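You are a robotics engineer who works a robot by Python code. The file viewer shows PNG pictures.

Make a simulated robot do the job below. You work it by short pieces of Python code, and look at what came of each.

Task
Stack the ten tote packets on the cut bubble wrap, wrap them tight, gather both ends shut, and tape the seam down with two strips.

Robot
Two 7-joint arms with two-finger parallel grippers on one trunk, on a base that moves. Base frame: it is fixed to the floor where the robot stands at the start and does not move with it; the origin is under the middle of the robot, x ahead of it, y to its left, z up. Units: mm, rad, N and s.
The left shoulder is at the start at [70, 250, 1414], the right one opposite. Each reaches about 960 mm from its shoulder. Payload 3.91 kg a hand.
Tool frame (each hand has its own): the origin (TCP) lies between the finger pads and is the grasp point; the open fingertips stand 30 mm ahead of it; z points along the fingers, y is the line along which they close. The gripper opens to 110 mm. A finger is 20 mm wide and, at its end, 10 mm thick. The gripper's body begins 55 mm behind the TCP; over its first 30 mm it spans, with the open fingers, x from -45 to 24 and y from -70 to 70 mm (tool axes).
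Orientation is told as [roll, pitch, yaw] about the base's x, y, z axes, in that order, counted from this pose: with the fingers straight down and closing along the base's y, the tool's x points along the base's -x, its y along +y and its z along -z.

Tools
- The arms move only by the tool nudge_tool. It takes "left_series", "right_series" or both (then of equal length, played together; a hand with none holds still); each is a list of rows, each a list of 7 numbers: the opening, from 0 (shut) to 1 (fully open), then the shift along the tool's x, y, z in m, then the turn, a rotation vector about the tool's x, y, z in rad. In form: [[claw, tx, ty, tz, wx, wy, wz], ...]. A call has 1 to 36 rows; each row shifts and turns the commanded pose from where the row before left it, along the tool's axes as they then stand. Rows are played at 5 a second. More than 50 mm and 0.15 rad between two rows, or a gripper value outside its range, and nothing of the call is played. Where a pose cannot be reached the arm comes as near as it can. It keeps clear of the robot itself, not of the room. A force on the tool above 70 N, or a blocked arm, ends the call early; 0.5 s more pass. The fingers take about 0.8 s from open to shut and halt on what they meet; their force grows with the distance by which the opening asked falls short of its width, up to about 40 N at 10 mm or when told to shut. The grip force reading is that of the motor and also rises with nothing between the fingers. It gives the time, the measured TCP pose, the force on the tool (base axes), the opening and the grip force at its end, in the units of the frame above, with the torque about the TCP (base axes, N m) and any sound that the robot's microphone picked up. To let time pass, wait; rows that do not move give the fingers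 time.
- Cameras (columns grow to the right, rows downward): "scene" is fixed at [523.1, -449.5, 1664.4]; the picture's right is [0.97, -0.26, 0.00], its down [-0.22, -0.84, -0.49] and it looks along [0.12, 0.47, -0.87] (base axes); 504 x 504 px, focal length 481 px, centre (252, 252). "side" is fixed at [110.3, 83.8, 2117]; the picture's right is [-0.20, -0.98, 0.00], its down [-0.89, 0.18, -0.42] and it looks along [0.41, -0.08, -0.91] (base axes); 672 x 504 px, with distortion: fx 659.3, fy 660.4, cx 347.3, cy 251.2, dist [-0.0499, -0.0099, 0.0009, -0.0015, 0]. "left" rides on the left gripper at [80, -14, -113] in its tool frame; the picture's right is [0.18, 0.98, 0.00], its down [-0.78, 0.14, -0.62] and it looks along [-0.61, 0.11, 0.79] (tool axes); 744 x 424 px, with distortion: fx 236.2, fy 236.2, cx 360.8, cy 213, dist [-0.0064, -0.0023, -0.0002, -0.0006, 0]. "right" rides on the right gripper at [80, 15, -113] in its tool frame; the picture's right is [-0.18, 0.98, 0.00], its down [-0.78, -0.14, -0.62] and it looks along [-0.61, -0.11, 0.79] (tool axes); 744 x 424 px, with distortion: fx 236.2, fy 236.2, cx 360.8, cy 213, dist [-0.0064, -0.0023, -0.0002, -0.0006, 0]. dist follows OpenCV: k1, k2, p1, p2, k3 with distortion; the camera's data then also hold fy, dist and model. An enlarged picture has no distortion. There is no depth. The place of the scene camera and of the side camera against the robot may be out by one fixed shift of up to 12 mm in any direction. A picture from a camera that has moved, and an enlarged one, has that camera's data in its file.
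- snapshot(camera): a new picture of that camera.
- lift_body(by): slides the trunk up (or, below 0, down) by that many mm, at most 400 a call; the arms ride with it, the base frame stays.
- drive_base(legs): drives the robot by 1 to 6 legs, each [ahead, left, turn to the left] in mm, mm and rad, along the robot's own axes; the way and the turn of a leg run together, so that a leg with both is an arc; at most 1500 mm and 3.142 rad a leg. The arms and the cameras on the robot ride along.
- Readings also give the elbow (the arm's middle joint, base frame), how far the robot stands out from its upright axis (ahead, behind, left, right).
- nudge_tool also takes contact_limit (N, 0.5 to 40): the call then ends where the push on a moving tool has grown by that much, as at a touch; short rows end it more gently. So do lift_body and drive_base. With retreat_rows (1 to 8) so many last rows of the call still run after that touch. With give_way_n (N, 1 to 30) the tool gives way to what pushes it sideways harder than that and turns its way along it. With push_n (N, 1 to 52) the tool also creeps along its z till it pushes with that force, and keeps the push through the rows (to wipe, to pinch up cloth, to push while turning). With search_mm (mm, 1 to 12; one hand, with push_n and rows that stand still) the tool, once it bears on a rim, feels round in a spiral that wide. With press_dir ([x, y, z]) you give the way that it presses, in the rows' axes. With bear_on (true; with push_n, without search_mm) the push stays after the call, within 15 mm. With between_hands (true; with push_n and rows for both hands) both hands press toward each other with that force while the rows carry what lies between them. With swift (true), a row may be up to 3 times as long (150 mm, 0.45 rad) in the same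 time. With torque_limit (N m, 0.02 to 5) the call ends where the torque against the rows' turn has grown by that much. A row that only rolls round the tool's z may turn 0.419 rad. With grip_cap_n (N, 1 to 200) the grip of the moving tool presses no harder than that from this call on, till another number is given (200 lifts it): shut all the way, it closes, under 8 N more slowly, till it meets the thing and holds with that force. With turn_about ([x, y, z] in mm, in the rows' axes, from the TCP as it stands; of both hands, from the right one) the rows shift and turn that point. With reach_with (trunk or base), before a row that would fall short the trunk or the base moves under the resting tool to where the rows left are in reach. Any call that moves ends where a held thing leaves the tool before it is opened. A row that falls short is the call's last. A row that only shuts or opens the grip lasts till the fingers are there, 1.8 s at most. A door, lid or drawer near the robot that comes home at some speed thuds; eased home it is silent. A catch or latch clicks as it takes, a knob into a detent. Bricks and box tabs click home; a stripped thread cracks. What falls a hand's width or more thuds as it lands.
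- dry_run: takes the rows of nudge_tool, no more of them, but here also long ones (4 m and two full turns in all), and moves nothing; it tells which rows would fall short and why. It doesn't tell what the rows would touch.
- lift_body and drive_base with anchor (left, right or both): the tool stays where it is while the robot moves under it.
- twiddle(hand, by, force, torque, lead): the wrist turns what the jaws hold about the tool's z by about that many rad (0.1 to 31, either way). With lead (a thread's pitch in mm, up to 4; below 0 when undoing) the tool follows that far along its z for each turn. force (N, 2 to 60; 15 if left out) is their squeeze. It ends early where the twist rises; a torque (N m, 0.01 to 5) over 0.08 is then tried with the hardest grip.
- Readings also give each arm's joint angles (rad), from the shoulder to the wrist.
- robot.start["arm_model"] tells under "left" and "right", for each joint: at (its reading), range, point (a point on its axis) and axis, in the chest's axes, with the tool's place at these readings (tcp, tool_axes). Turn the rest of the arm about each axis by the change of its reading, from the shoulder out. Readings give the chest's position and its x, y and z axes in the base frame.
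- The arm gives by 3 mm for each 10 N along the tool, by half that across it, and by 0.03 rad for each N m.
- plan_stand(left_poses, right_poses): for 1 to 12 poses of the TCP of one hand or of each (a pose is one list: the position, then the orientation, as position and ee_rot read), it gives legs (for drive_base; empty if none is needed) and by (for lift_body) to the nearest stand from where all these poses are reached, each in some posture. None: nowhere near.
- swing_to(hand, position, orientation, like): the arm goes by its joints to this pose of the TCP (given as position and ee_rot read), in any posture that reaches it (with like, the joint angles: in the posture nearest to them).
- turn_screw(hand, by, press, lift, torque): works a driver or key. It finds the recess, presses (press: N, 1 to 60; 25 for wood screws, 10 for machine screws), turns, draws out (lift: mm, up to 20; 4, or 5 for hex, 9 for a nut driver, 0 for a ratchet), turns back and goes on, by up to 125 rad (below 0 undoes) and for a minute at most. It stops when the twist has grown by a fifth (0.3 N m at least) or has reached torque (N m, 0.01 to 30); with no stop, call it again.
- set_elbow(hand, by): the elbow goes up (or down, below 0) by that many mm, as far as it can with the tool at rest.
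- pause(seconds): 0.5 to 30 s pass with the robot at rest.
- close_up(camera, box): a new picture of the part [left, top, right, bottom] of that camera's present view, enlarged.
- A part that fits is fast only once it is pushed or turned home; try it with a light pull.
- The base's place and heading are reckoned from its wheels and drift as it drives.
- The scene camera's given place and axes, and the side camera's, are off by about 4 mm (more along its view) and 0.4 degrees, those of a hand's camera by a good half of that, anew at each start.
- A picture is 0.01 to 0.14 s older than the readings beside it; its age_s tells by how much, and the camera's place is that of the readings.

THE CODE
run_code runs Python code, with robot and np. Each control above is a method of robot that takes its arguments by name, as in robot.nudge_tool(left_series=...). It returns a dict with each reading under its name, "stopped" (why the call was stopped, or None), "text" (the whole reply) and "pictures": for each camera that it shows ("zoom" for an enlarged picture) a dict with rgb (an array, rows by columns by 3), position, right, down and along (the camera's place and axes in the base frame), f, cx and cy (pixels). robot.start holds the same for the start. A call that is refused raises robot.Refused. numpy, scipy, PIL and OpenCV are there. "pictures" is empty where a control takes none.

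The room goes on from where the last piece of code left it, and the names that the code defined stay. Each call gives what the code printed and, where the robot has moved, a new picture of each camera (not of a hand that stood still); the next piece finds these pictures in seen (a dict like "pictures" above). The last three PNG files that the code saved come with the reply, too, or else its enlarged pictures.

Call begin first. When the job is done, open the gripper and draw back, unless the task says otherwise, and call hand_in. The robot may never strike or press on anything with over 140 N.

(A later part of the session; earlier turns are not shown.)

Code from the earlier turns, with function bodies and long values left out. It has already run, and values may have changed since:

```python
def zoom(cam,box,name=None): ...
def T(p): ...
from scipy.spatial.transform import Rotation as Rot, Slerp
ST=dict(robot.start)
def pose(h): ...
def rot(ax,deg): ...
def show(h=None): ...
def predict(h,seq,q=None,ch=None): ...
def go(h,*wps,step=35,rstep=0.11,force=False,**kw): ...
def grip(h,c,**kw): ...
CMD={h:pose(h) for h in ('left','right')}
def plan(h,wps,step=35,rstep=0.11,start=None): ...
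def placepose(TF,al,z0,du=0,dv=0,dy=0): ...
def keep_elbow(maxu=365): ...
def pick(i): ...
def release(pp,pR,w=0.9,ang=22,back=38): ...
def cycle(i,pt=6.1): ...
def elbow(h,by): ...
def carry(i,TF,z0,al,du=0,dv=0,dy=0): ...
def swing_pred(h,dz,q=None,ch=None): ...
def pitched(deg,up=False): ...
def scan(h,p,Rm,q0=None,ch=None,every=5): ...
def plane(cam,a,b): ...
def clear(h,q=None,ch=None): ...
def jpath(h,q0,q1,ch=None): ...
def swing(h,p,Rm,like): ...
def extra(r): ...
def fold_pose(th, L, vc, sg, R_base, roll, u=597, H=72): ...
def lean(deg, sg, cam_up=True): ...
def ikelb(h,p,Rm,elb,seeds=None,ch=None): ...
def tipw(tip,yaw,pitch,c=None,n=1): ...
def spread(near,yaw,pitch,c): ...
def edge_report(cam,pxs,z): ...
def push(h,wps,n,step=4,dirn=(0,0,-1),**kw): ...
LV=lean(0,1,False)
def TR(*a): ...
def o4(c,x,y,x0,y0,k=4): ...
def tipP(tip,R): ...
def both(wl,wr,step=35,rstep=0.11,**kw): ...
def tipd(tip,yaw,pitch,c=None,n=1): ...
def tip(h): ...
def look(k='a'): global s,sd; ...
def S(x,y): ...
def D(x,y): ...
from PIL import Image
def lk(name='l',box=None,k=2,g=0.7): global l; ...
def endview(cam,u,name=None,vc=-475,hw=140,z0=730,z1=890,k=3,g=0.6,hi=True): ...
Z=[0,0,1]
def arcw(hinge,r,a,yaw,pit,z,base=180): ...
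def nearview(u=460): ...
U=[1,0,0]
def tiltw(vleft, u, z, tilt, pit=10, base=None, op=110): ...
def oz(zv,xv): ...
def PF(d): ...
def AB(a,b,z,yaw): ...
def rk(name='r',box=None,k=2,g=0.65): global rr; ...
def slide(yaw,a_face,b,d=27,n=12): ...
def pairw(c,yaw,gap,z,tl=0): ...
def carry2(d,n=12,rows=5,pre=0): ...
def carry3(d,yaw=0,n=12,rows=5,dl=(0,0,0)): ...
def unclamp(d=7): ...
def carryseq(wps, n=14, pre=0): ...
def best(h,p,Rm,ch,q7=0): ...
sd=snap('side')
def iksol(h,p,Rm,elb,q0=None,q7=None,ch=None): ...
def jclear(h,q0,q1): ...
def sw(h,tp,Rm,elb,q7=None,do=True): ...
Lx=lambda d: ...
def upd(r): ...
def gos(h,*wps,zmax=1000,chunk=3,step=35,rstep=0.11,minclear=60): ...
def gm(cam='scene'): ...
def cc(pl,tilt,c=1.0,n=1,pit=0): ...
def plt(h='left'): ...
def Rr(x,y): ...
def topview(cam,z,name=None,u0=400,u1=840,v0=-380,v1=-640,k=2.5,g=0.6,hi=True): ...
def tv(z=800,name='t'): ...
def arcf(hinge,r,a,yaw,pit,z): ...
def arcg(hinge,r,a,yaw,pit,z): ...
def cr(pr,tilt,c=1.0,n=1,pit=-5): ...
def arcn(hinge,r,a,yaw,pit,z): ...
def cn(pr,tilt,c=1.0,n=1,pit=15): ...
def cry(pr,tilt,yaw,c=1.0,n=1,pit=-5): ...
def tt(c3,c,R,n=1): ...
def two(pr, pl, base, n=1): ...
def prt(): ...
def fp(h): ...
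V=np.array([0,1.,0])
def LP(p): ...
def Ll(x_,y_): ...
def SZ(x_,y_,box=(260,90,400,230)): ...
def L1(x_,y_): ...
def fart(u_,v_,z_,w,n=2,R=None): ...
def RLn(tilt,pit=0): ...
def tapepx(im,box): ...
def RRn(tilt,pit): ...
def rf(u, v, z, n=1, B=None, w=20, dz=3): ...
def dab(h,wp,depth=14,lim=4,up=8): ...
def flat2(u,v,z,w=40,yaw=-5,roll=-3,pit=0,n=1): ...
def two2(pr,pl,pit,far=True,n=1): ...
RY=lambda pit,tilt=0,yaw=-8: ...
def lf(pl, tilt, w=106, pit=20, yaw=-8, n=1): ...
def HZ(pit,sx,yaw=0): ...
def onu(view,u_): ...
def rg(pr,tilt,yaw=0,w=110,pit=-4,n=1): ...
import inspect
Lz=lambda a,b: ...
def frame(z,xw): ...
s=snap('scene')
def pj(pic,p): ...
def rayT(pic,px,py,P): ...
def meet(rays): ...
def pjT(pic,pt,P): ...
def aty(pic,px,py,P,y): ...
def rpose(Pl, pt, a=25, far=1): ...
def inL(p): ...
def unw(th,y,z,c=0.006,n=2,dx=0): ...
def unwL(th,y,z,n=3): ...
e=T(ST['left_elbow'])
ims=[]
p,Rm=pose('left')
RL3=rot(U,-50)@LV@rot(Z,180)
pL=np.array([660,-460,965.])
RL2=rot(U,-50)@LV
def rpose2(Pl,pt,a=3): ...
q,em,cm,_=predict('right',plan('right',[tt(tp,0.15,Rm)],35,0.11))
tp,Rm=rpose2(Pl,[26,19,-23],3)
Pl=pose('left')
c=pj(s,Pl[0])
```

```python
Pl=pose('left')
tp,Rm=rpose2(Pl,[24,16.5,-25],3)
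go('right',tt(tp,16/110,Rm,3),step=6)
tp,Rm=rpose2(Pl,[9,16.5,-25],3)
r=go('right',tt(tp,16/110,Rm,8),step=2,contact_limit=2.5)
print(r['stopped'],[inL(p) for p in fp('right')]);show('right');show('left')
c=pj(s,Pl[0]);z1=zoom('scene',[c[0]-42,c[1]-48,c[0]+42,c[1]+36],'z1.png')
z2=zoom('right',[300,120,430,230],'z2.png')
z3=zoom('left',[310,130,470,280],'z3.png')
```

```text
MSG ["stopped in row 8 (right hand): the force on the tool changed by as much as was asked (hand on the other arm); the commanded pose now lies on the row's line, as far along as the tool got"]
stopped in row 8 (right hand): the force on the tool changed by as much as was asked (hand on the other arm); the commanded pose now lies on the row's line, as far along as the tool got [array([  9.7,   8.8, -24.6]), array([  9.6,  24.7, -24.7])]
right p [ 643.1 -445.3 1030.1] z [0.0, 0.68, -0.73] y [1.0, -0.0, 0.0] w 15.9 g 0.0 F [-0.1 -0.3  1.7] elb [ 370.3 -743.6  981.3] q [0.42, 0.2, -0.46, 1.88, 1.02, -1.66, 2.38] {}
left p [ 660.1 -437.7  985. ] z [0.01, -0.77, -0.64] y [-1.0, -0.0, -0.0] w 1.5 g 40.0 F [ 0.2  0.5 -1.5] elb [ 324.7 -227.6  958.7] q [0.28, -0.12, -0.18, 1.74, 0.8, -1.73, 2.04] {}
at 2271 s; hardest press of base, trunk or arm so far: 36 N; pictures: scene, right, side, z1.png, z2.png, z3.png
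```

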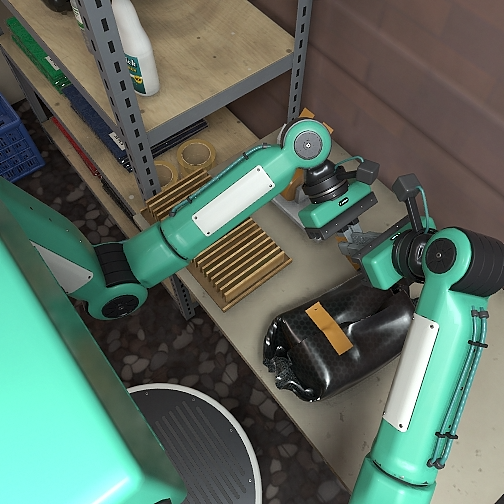

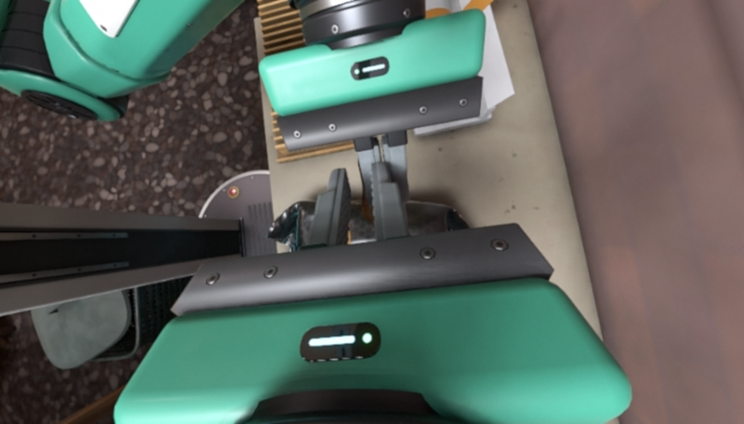

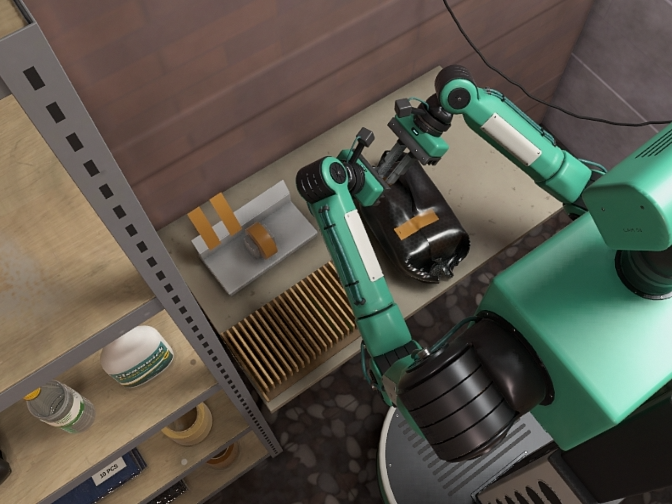

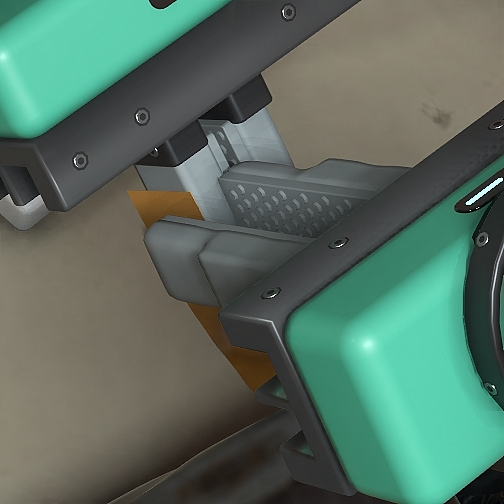

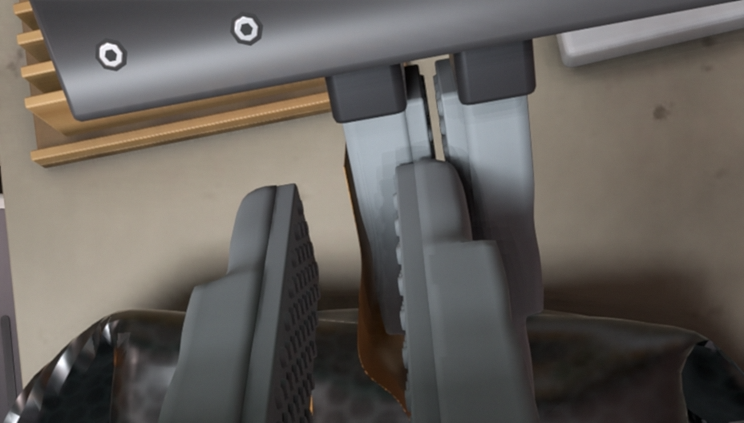

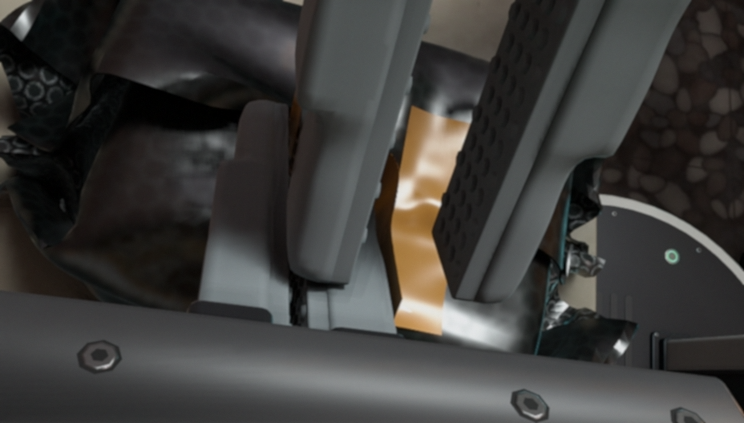

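```python
Pl0=pose('left')
_,Rr0=rpose2(Pl0,[0,0,0],3)
def unw2(th,y,z,xx=10.4,c=0.0,n=2):
    R_=Rot.from_rotvec(Pl0[1][:,0]*np.radians(th)).as_matrix()@rpose2(Pl0,[0,0,0],3*(1-th/180))[1]
    return tt(Pl0[0]+Pl0[1]@np.array([xx,y,z]),c,R_,n)
go('right',unw2(0,17,-25,c=16/110,n=2),unw2(0,17.5,-25,c=0.0,n=6))
grip('right',0.0);show('right');print(inL(tip('right')))
for th,y,z in [(8,24,-24),(18,33,-21.5),(30,43,-16)]:
    r=go('right',unw2(th,y,z,n=3),step=4)
    FR,FL=T(ST['right_force']),T(ST['left_force'])
    print(th,inL(tip('right')),'FR',np.round(FR,1),'FL',np.round(FL,1),ST['right_width'],r['stopped'])
    if r['stopped'] or np.linalg.norm(FR-FL)/2>2.5: break
c=pj(s,Pl[0]);z1=zoom('scene',[c[0]-52,c[1]-42,c[0]+32,c[1]+42],'z1.png')
z2=zoom('right',[290,110,440,240],'z2.png')
z3=zoom('left',[320,120,520,280],'z3.png')
```

```text
right p [ 642.5 -445.6 1031.9] z [-0.0, 0.68, -0.73] y [1.0, 0.01, 0.01] w 0.9 g 39.5 F [ 0.6 -0.2  0.5] elb [ 369.8 -746.3  983.3] q [0.43, 0.2, -0.46, 1.88, 1.02, -1.66, 2.37] {}
[ 13.3  16.4 -25.8]
8 [ 11.9  23.6 -24.6] FR [ 0.9 -0.9 -0.4] FL [-0.1  0.   1.2] 0.9 None
18 [ 12.8  31.5 -22.8] FR [-0.  -0.3  0.1] FL [ 0.3 -0.3 -0.4] 0.9 None
30 [ 12.6  42.4 -15.1] FR [-0.9 -0.9  0.4] FL [-0.2  0.5 -0.1] 0.9 None
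at 2277 s; hardest press of base, trunk or arm so far: 36 N; pictures: scene, right, side, z1.png, z2.png, z3.png
```

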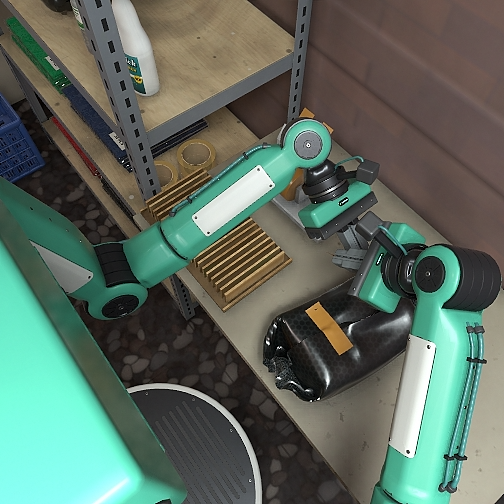

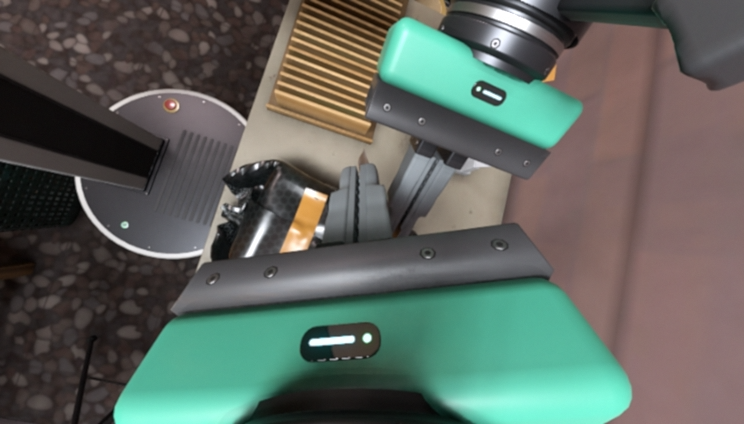

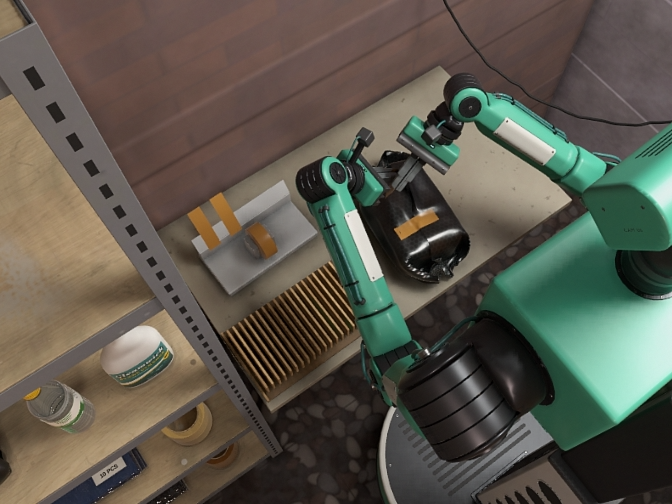

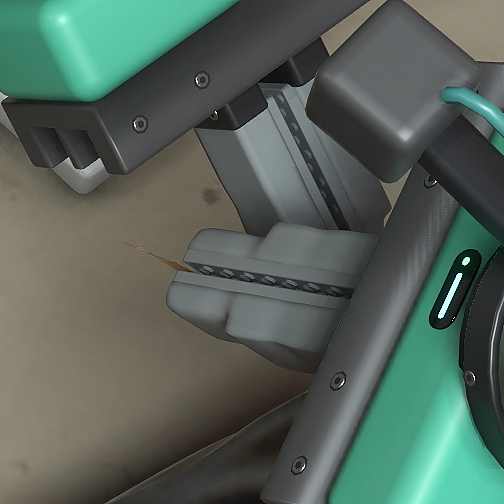

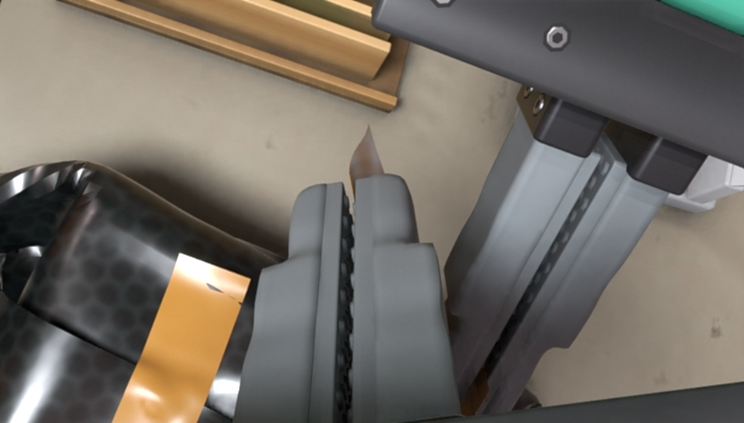

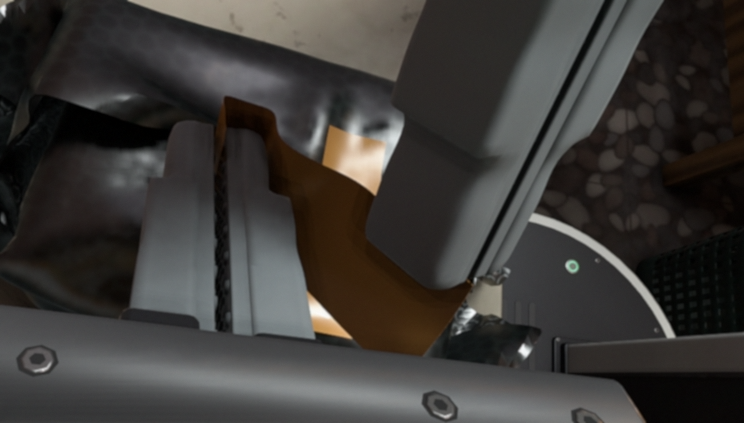

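```python
def tens():
    FR,FL=T(ST['right_force']),T(ST['left_force']);return np.round((FL-FR)/2,1)
for th,y,z in [(45,51,-8),(60,57,3),(75,63,17),(90,66,33),(105,65,48),(120,58,64)]:
    gos('right',unw2(th,y,z,12.5,n=3),step=6,zmax=1010,chunk=6)
    F=tens();print(th,inL(tip('right')),F,ST['right_width'])
    if np.linalg.norm(F)>1.8: break
show('right')
c=pj(s,tip('left'));z1=zoom('scene',[c[0]-55,c[1]-40,c[0]+35,c[1]+50],'z1.png')
z2=zoom('right',[290,110,440,240],'z2.png')
z3=zoom('left',[320,90,540,260],'z3.png')
```

```text
45 [15.  47.  -8.2] [-0.1 -0.2 -0.2] 0.9
60 [14.2 55.5  2.7] [ 0.5 -0.   0.5] 0.9
75 [13.6 61.6 17.1] [-0.4 -0.6 -0.6] 0.9
90 [14.6 64.  31.8] [-0.3 -0.3 -0.1] 0.9
105 [13.1 64.3 48.5] [0.1 0.1 0. ] 0.9
120 [13.6 56.2 64.8] [ 0.1 -0.3  0.4] 0.9
right p [ 602.8 -514.2  976. ] z [-0.01, 0.63, -0.78] y [-0.51, 0.67, 0.55] w 0.9 g 39.7 F [ 0.1 -0.5 -0.4] elb [ 334.8 -864.2 1008.2] q [0.36, 0.51, -0.59, 1.96, 1.16, -1.45, 0.27] {'lamp': 78, 'cable': 47}
at 2284 s; hardest press of base, trunk or arm so far: 36 N; pictures: scene, right, side, z1.png, z2.png, z3.png
```

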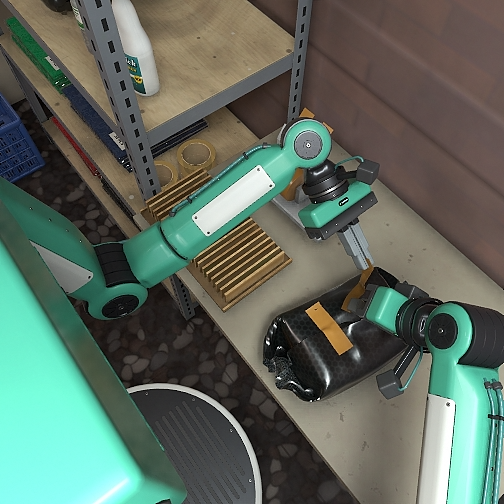

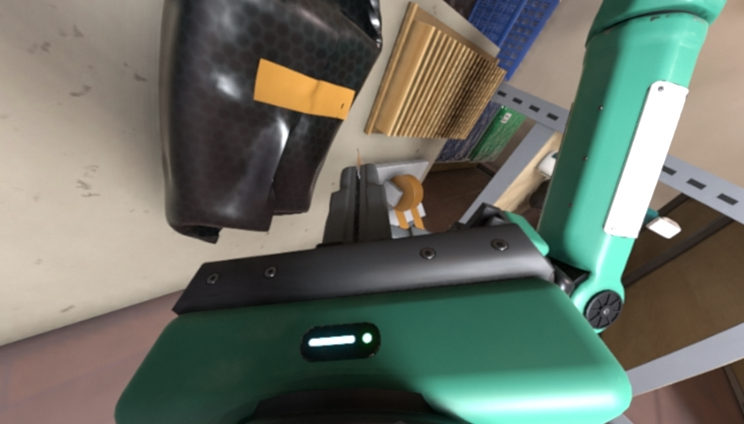

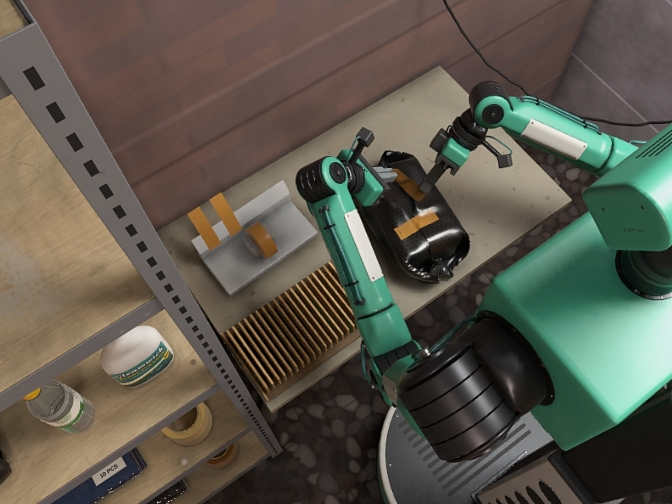

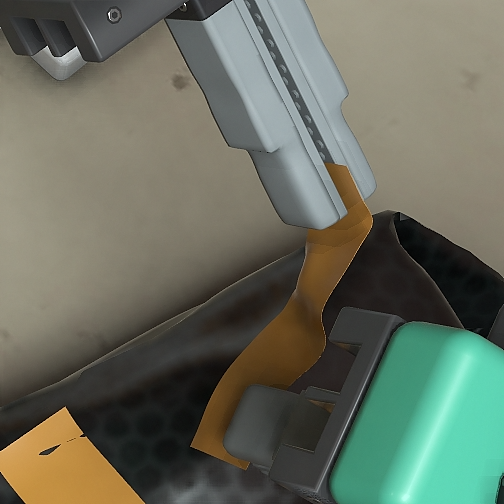

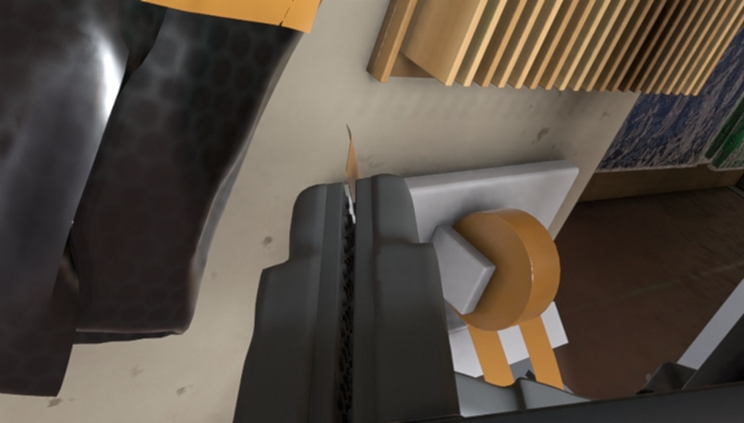

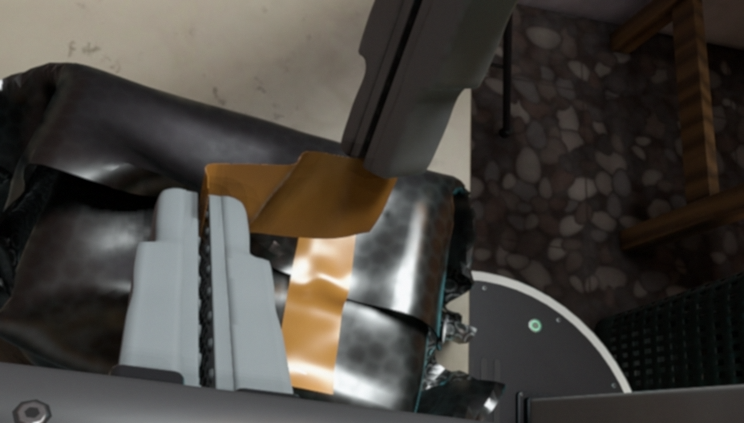

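```python
for th,y,z in [(140,44,82),(160,24,95),(180,1,100)]:
    gos('right',unw2(th,y,z,12.5,n=3),step=6,zmax=980,chunk=6)
    F=tens();print(th,inL(tip('right')),F,ST['right_width'])
    if np.linalg.norm(F)>1.8: break
show('right')
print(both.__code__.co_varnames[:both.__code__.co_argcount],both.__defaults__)
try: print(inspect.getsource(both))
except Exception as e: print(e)
c=pj(s,(tip('left')+tip('right'))/2);z1=zoom('scene',[c[0]-45,c[1]-45,c[0]+45,c[1]+45],'z1.png')
c=pj(sd,(tip('left')+tip('right'))/2);z2=zoom('side',[c[0]-56,c[1]-42,c[0]+56,c[1]+42],'z2.png')
z3=zoom('left',[280,70,460,220],'z3.png')
```

```text
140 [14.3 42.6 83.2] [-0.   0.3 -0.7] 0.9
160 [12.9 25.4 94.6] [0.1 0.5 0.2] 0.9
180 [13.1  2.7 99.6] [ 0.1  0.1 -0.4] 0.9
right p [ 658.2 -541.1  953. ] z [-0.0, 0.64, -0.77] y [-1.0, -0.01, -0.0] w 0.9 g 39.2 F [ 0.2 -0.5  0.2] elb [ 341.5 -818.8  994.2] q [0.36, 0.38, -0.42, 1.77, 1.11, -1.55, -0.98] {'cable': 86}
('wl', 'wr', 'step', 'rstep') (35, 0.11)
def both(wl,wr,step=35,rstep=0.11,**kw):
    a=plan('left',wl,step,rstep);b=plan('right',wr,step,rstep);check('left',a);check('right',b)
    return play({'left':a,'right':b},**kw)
at 2289 s; hardest press of base, trunk or arm so far: 36 N; pictures: scene, right, side, z1.png, z2.png, z3.png
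```

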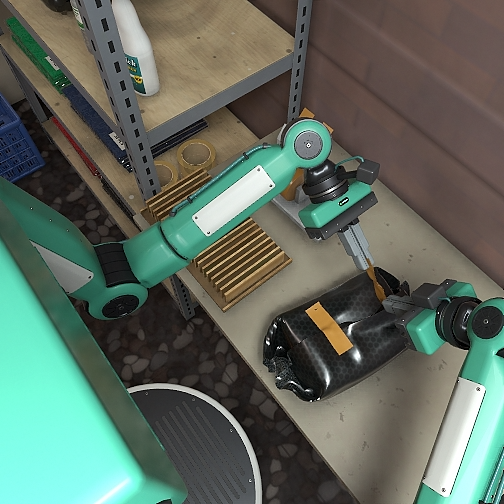

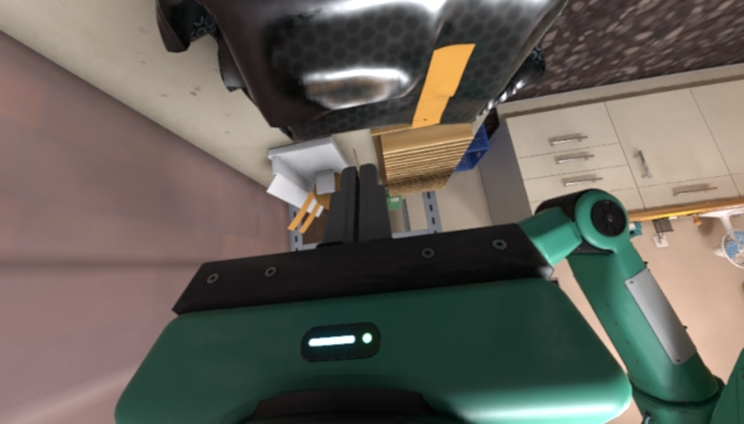

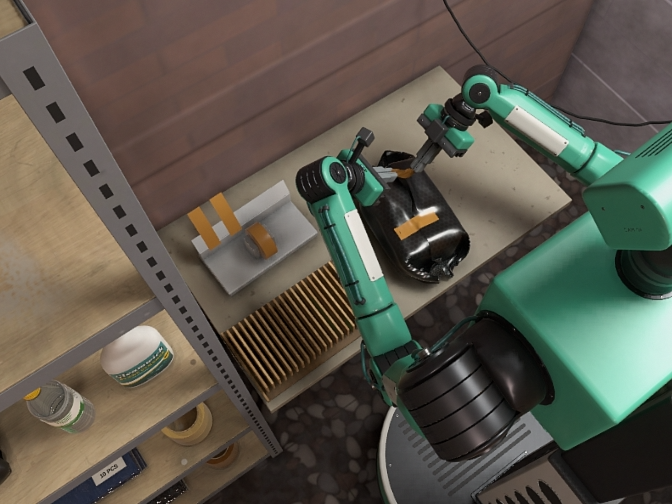

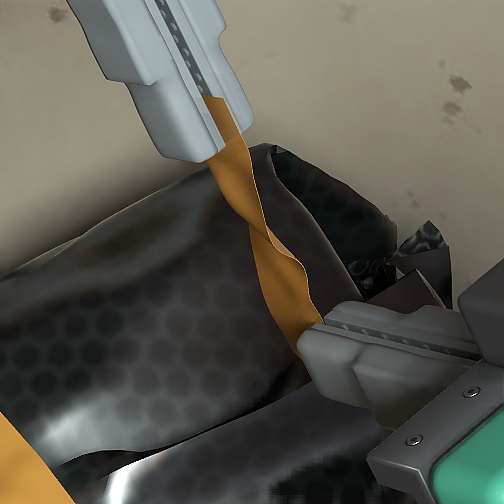

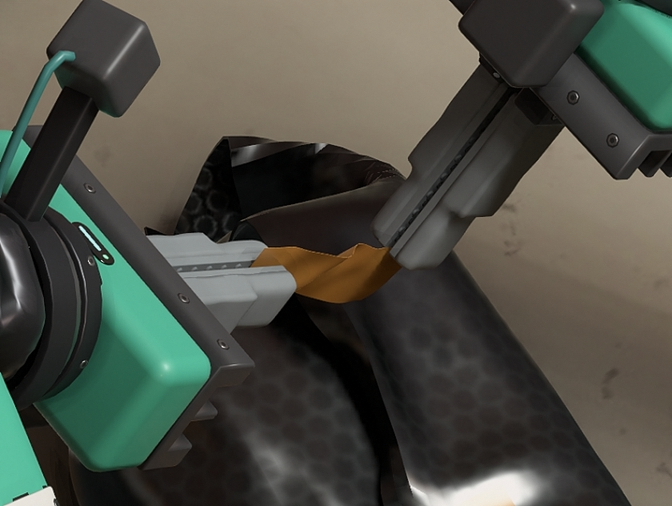

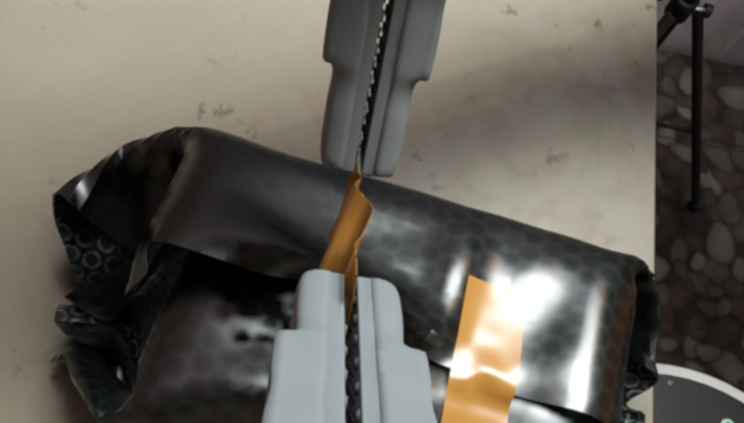

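```python
Pl=pose('left');Pr=pose('right');tL0=tip('left')
Rrel0=np.column_stack([[0,0,1.],[0,1.,0],[-1.,0,0]])
print(np.round(Pl[1].T@Pr[1],2),np.round(Rrel0,2))
def pair(lam,tL,hinge=45,n=4,L=70):
    Rl=rot(Z,-8*lam)@rot(U,-(50+12*lam))@LV@rot(Z,180+90*lam)
    Rr_=Rl@rot(U,28*lam)@Rrel0@rot(U,-hinge*lam)
    b=np.radians(13*lam);tRr=np.array(tL)+Rl@np.array([13,-L*np.sin(b),L*np.cos(b)])
    return tt(tL,0,Rl,n),tt(tRr,0,Rr_,n),tRr
tL1=np.array([686,-484,945.])
W=[pair(k/8,tL0+(tL1-tL0)*k/8) for k in range(1,9)]
print(np.round(W[-1][0][1],2).T,np.round(W[-1][1][1],2).T,W[-1][2])
for h,i in (('left',0),('right',1)):
    print([len(plan(h,[w[i] for w in W[:k]],35,0.11)) for k in range(1,9)])
    q,em,cm,_=predict(h,plan(h,[w[i] for w in W],35,0.11));print(np.round(q,2),round(em,1),cm)
```

```text
[[ 0.  0. -1.]
 [-0.  1.  0.]
 [ 1.  0.  0.]] [[ 0.  0. -1.]
 [ 0.  1.  0.]
 [ 1.  0.  0.]]
[[-1.   0.1  0. ]
 [ 0.1  0.5 -0.9]
 [-0.1 -0.9 -0.5]] [[-0.1 -1.  -0. ]
 [-0.7  0.1 -0.7]
 [ 0.7 -0.1 -0.7]] [ 663.7 -549.1  926.9]
[4, 8, 12, 16, 20, 24, 28, 32]
[ 0.4  0.  -0.3  1.5  1.2 -1.5  0.3] 0.2 {}
[4, 8, 12, 16, 20, 24, 28, 32]
[ 0.2  0.3 -0.7  2.1 -0.3 -1.5 -0.7] 0.3 {'lamp': 101, 'cable': 87}
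at 2289 s; hardest press of base, trunk or arm so far: 36 N; pictures: none, as the robot has not moved
```

```python
for k,w in enumerate(W):
    if T(ST['left_elbow'])[2]>985 and clear('left').get('shelf',120)<90: elbow('left',960-T(ST['left_elbow'])[2])
    if clear('right').get('cable',120)<45: elbow('right',-40)
    r=both([w[0]],[w[1]])
    F=tens();print(k,inL(tip('right')),F,ST['right_width'],clear('left'),clear('right'))
    if r['stopped'] or np.linalg.norm(F)>1.8 or ST['right_width']<0.6: break
show('left');show('right')
c=pj(s,(tip('left')+tip('right'))/2);z1=zoom('scene',[c[0]-50,c[1]-50,c[0]+50,c[1]+50],'z1.png')
c=pj(sd,(tip('left')+tip('right'))/2);z2=zoom('side',[c[0]-56,c[1]-42,c[0]+56,c[1]+42],'z2.png')
lk('l')
```

```text
0 [ 13.7   0.3 100. ] [ 0.5  0.5 -0.3] 0.9 {} {'lamp': 111, 'cable': 88}
1 [ 12.9  -3.6 100.6] [ 0.1  0.1 -0.1] 0.9 {} {'lamp': 103, 'cable': 91}
2 [13.6 -5.9 99.8] [ 0.2 -0.2  0. ] 0.9 {} {'lamp': 102, 'cable': 98}
3 [ 13.5  -9.2 100.2] [ 0.2 -0.3  0.2] 0.9 {} {'lamp': 101, 'cable': 104}
4 [ 13.6 -10.6  98.5] [-0.3  0.  -0.1] 0.9 {} {'lamp': 106, 'cable': 113}
5 [ 12.3 -12.6  98.1] [-0.   0.1  0.4] 0.9 {} {'lamp': 116}
6 [ 13.3 -13.2  96.8] [ 0.4 -0.9  0.3] 0.9 {} {}
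7 [ 10.4 -16.3  98.9] [-0.7 -1.  -1. ] 0.9 {} {}
left p [ 688.4 -456.2  958.3] z [-0.12, -0.88, -0.47] y [0.07, 0.46, -0.88] w 1.5 g 40.1 F [-0.3 -1.5 -1.1] elb [ 368.7 -167.   972.6] q [0.4, 0.04, -0.35, 1.47, 1.22, -1.5, 0.33] {}
right p [ 644.  -545.9  947.5] z [0.7, -0.1, -0.71] y [-0.7, 0.1, -0.71] w 0.9 g 40.5 F [1.  0.5 1. ] elb [ 274.1 -784.6  957.5] q [0.18, 0.31, -0.73, 2.07, -0.26, -1.49, -0.67] {}
at 2300 s; hardest press of base, trunk or arm so far: 36 N; pictures: scene, right, left, side, z1.png, z2.png, l.png
```

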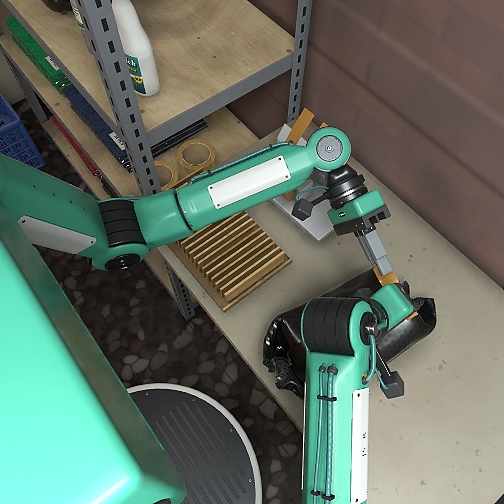

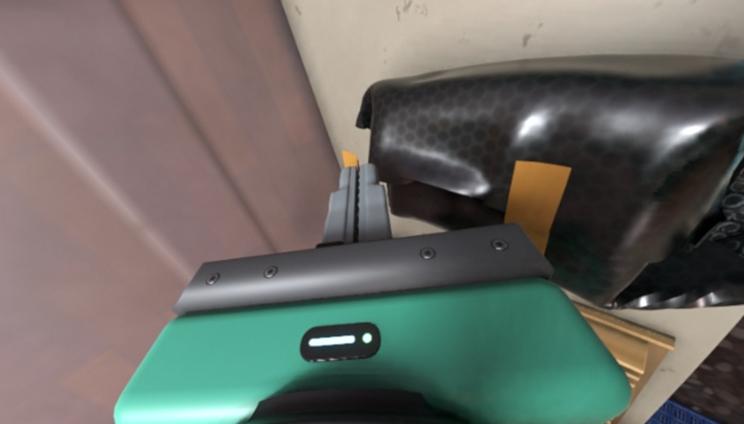

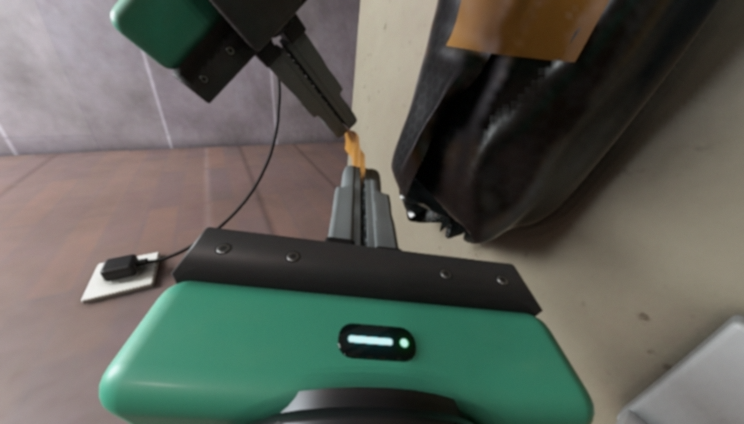

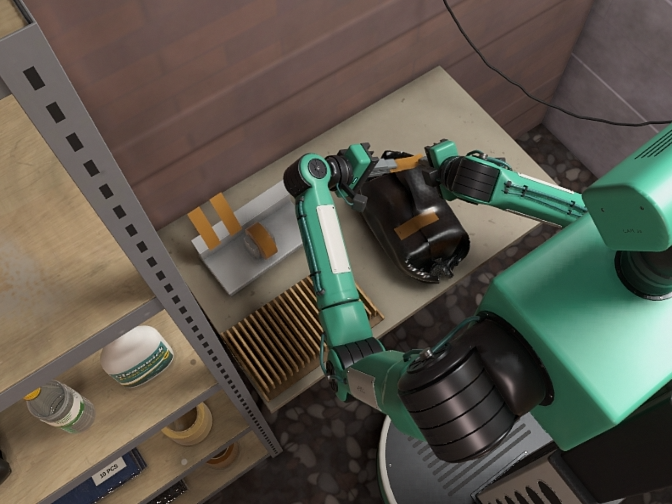

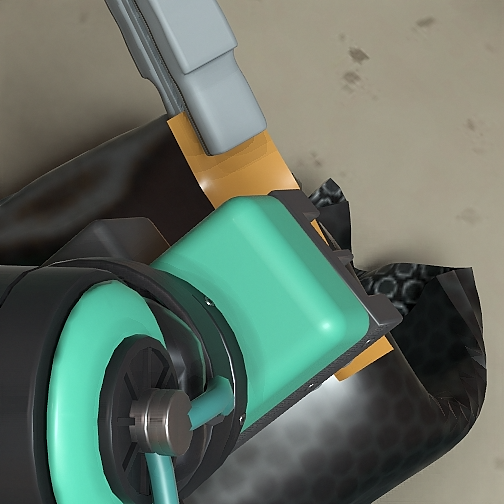

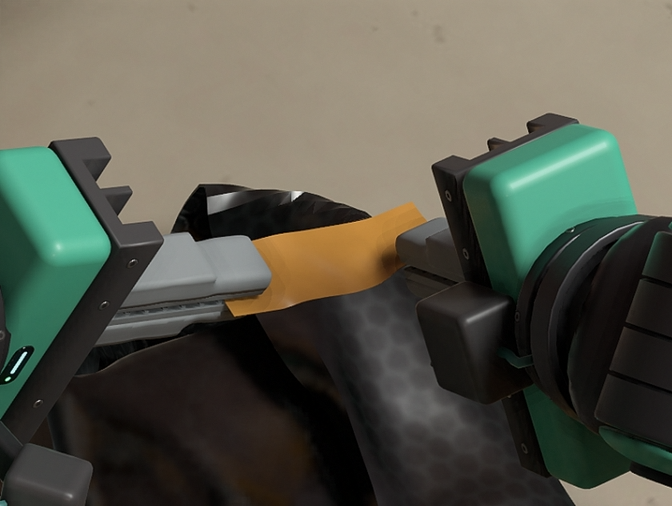

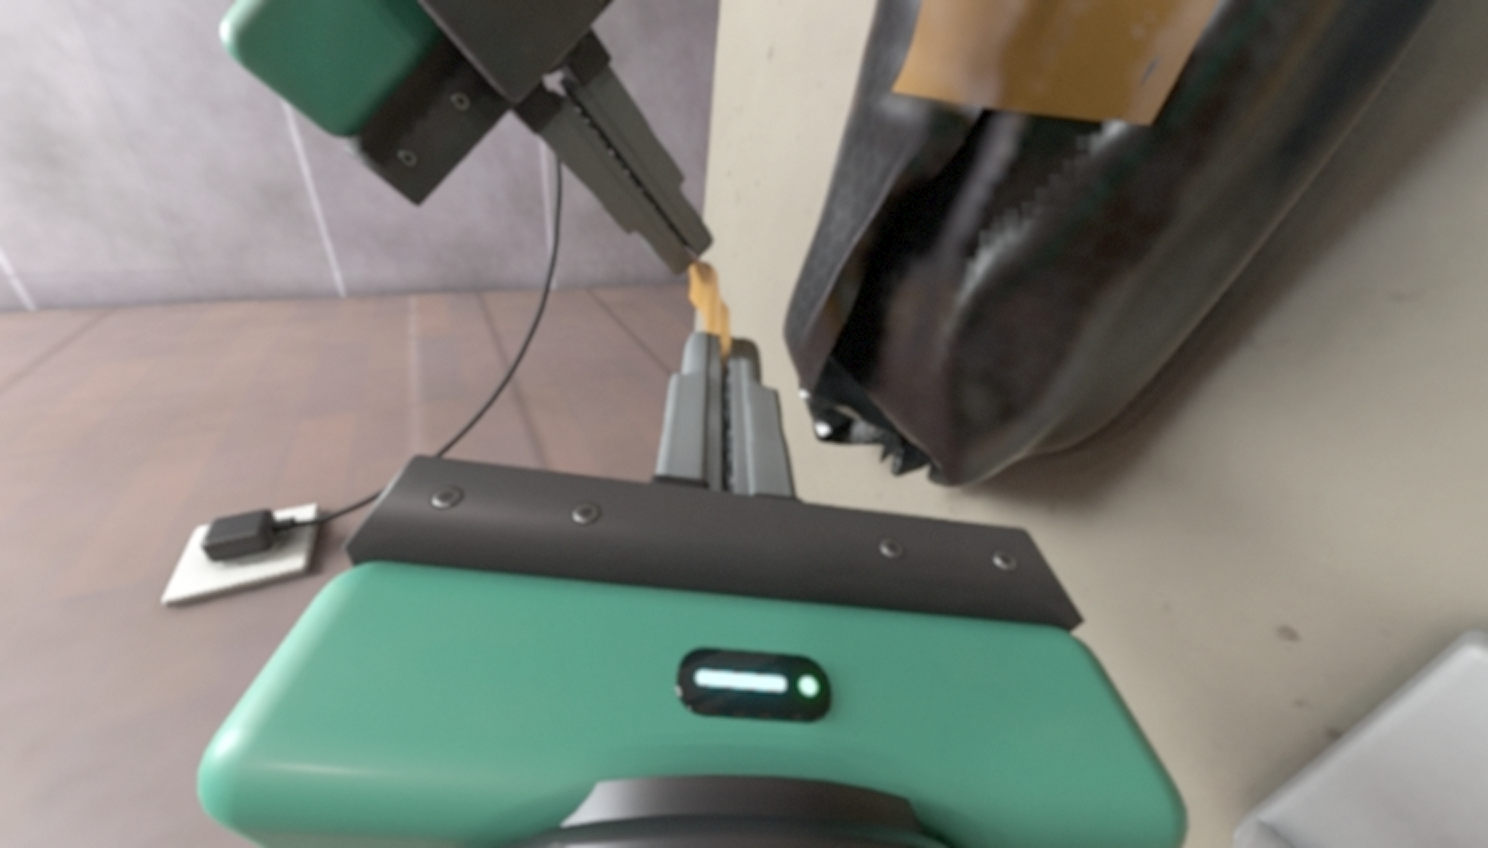

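```python
p,Rm=CMD['right'];go('right',(p+np.array([-1,2.5,0.5]),Rm,0,2));print(tens(),inL(tip('right')))
zs=zoom('side',[370,150,460,240],'z2.png')
zl=zoom('left',[370,30,560,240],'z3.png')
zr=zoom('right',[360,110,590,260],'z1.png')
print(zs['rgb'].shape,zl['rgb'].shape,zr['rgb'].shape)
```

```text
[ 0.2 -0.   0. ] [ 12.7 -16.8  97.6]
(506, 672, 3) (423, 744, 3) (423, 744, 3)
at 2300 s; hardest press of base, trunk or arm so far: 36 N; pictures: scene, side, z2.png, z3.png, z1.png
```

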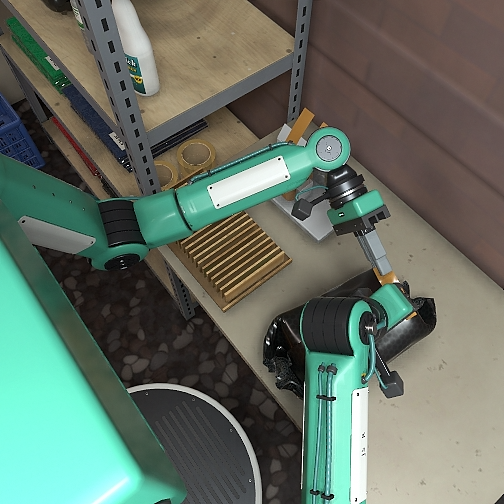

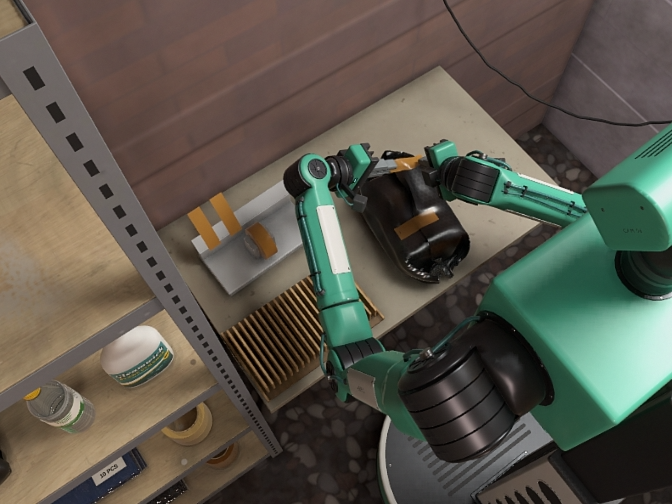

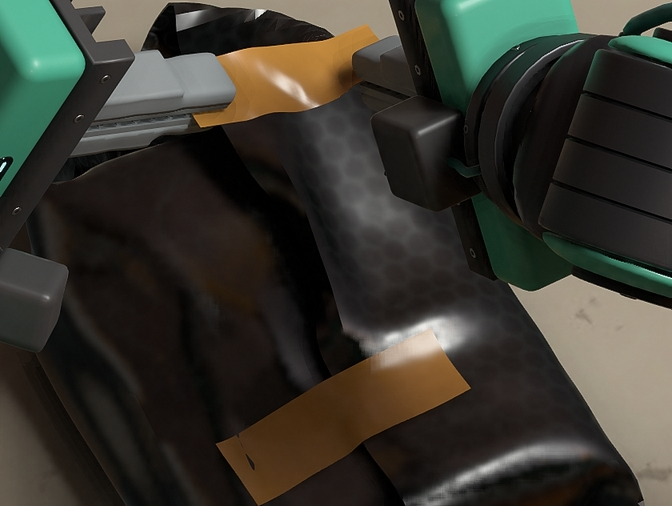

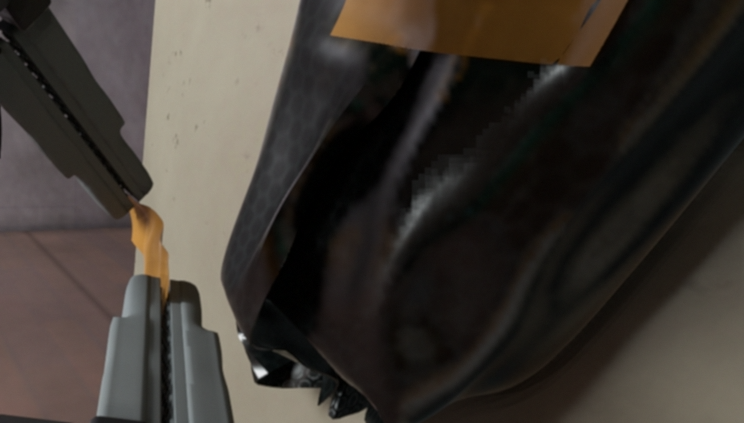

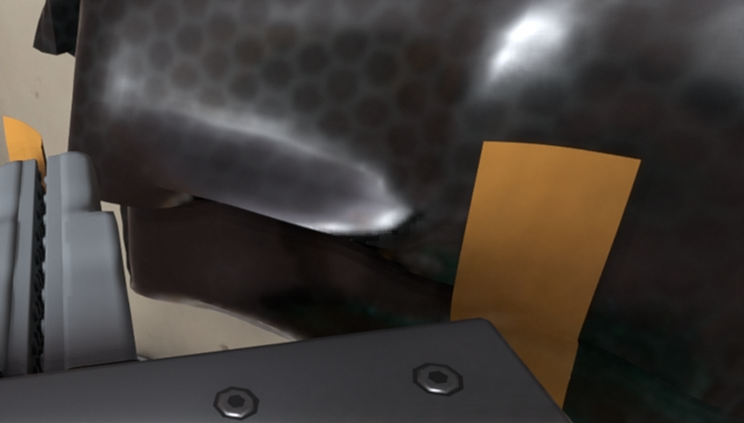

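```python
P0=(np.zeros(3),np.eye(3))
def dens(pl,n=25):
    pl=np.array(pl,float);return np.vstack([np.linspace(a,b,n) for a,b in zip(pl[:-1],pl[1:])])
def curve(picA,ptsA,picB,plB):
    for a in ptsA:
        best=min((meet([rayT(picA,*a,P0),rayT(picB,*b,P0)]) for b in dens(plB)),key=lambda m:m[1][0]);print(a,best)
print('ridge');curve(zl,[(335,120),(310,160),(290,192),(268,230),(250,265)],zr,[(410,222),(380,234),(330,233),(270,220),(195,198)])
print('ridge by side');curve(zs,[(343,330),(322,260),(300,200),(283,160)],zl,[(345,110),(330,125),(290,192),(250,265)])
print('lip');curve(zs,[(325,365),(300,260),(265,190),(228,135)],zl,[(418,55),(375,110),(320,160),(295,205),(290,250),(265,300)])
print('strip1',meet([rayT(zs,432,330,P0),rayT(zr,483,141,P0),rayT(zl,331,36,P0)]),meet([rayT(zs,217,444,P0),rayT(zl,590,67,P0)]))
for nm,pts in (('lipz845',[(325,365),(300,260),(265,190),(228,135)]),):
    for a in pts:
        o,d=rayT(zs,*a,P0);print(a,np.round(o+d*(845-o[2])/d[2]))
```

```text
ridge
(335, 120) (array([ 626.4, -505.5,  860.7]), [0.0, 0.0])
(310, 160) (array([ 641.9, -509.1,  865.1]), [0.1, 0.1])
(290, 192) (array([ 655.3, -513. ,  868.1]), [0.2, 0.2])
(268, 230) (array([ 670.4, -516.2,  870.6]), [3.0, 3.0])
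(250, 265) (array([ 680. , -515.2,  871.9]), [11.3, 11.3])
ridge by side
(343, 330) (array([ 616.5, -501.9,  851.1]), [8.8, 8.8])
(322, 260) (array([ 631. , -500.5,  869.5]), [0.1, 0.1])
(300, 200) (array([ 655.7, -508.5,  873.1]), [0.1, 0.1])
(283, 160) (array([ 672.5, -513.1,  875.5]), [0.1, 0.1])
lip
(325, 365) (array([ 602.3, -482.3,  851.1]), [2.3, 2.3])
(300, 260) (array([ 635. , -492.6,  871.5]), [0.0, 0.0])
(265, 190) (array([ 665.8, -498.9,  876.1]), [0.0, 0.0])
(228, 135) (array([ 693.8, -502.4,  875.9]), [0.2, 0.2])
strip1 (array([ 594.5, -529.3,  845.8]), [4.6, 1.0, 3.8]) (array([ 603.7, -433.4,  837.7]), [3.0, 3.0])
(325, 365) [ 603. -483.  845.]
(300, 260) [ 646. -504.  845.]
(265, 190) [ 679. -512.  845.]
(228, 135) [ 708. -516.  845.]
at 2300 s; hardest press of base, trunk or arm so far: 36 N; pictures: none, as the robot has not moved
```

```python
YW=rot(Z,-8)
def RRt(pit): return YW@rot(V,-pit)@np.column_stack([[0,-1.,0],[-1.,0,0],[0,0,-1.]])
def RLt(tilt,pit=0): return YW@RLn(tilt,pit)
print(np.round(RRt(45),2).T.tolist(),np.round(pose('right')[1],2).T.tolist(),np.round(RLt(62),2).T.tolist(),tip('left'),tip('right'))
both([tt([686,-485,915],0,RLt(62),4),tt([686,-486,892],0,RLt(62),5)],[tt([663,-548,895],0,RRt(42),4),tt([663,-547,868],0,RRt(35),5)])
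print(tens(),inL(tip('right')));show('left');show('right')
zs=zoom('side',[370,135,460,215],'z2.png')
zl=zoom('left',[290,40,520,240],'z3.png')
zr=zoom('right',[250,70,520,250],'z1.png')
```

```text
[[-0.14, -0.99, 0.0], [-0.7, 0.1, -0.71], [0.7, -0.1, -0.71]] [[-0.14, -0.99, -0.0], [-0.7, 0.1, -0.71], [0.7, -0.1, -0.71]] [[-0.99, 0.14, 0.0], [0.07, 0.46, -0.88], [-0.12, -0.87, -0.47]] [ 684.8 -482.   944.2] [ 662.9 -547.2  927.3]
[-0.3 -1.3 -1.1] [15.  -9.9 95.6]
left p [ 689.4 -460.6  905.4] z [-0.12, -0.87, -0.47] y [0.07, 0.46, -0.88] w 1.5 g 39.8 F [-0.7 -1.5 -1.6] elb [ 361.1 -171.9  974.1] q [0.38, 0.03, -0.36, 1.35, 1.22, -1.45, 0.21] {'table': 106}
right p [ 644.9 -544.2  893.7] z [0.57, -0.08, -0.82] y [-0.81, 0.11, -0.58] w 0.9 g 40.1 F [-0.1  1.2  0.6] elb [ 276.1 -778.6  958.2] q [0.18, 0.29, -0.7, 1.94, -0.13, -1.49, -0.7] {}
at 2302 s; hardest press of base, trunk or arm so far: 36 N; pictures: scene, right, left, side, z2.png, z3.png, z1.png
```

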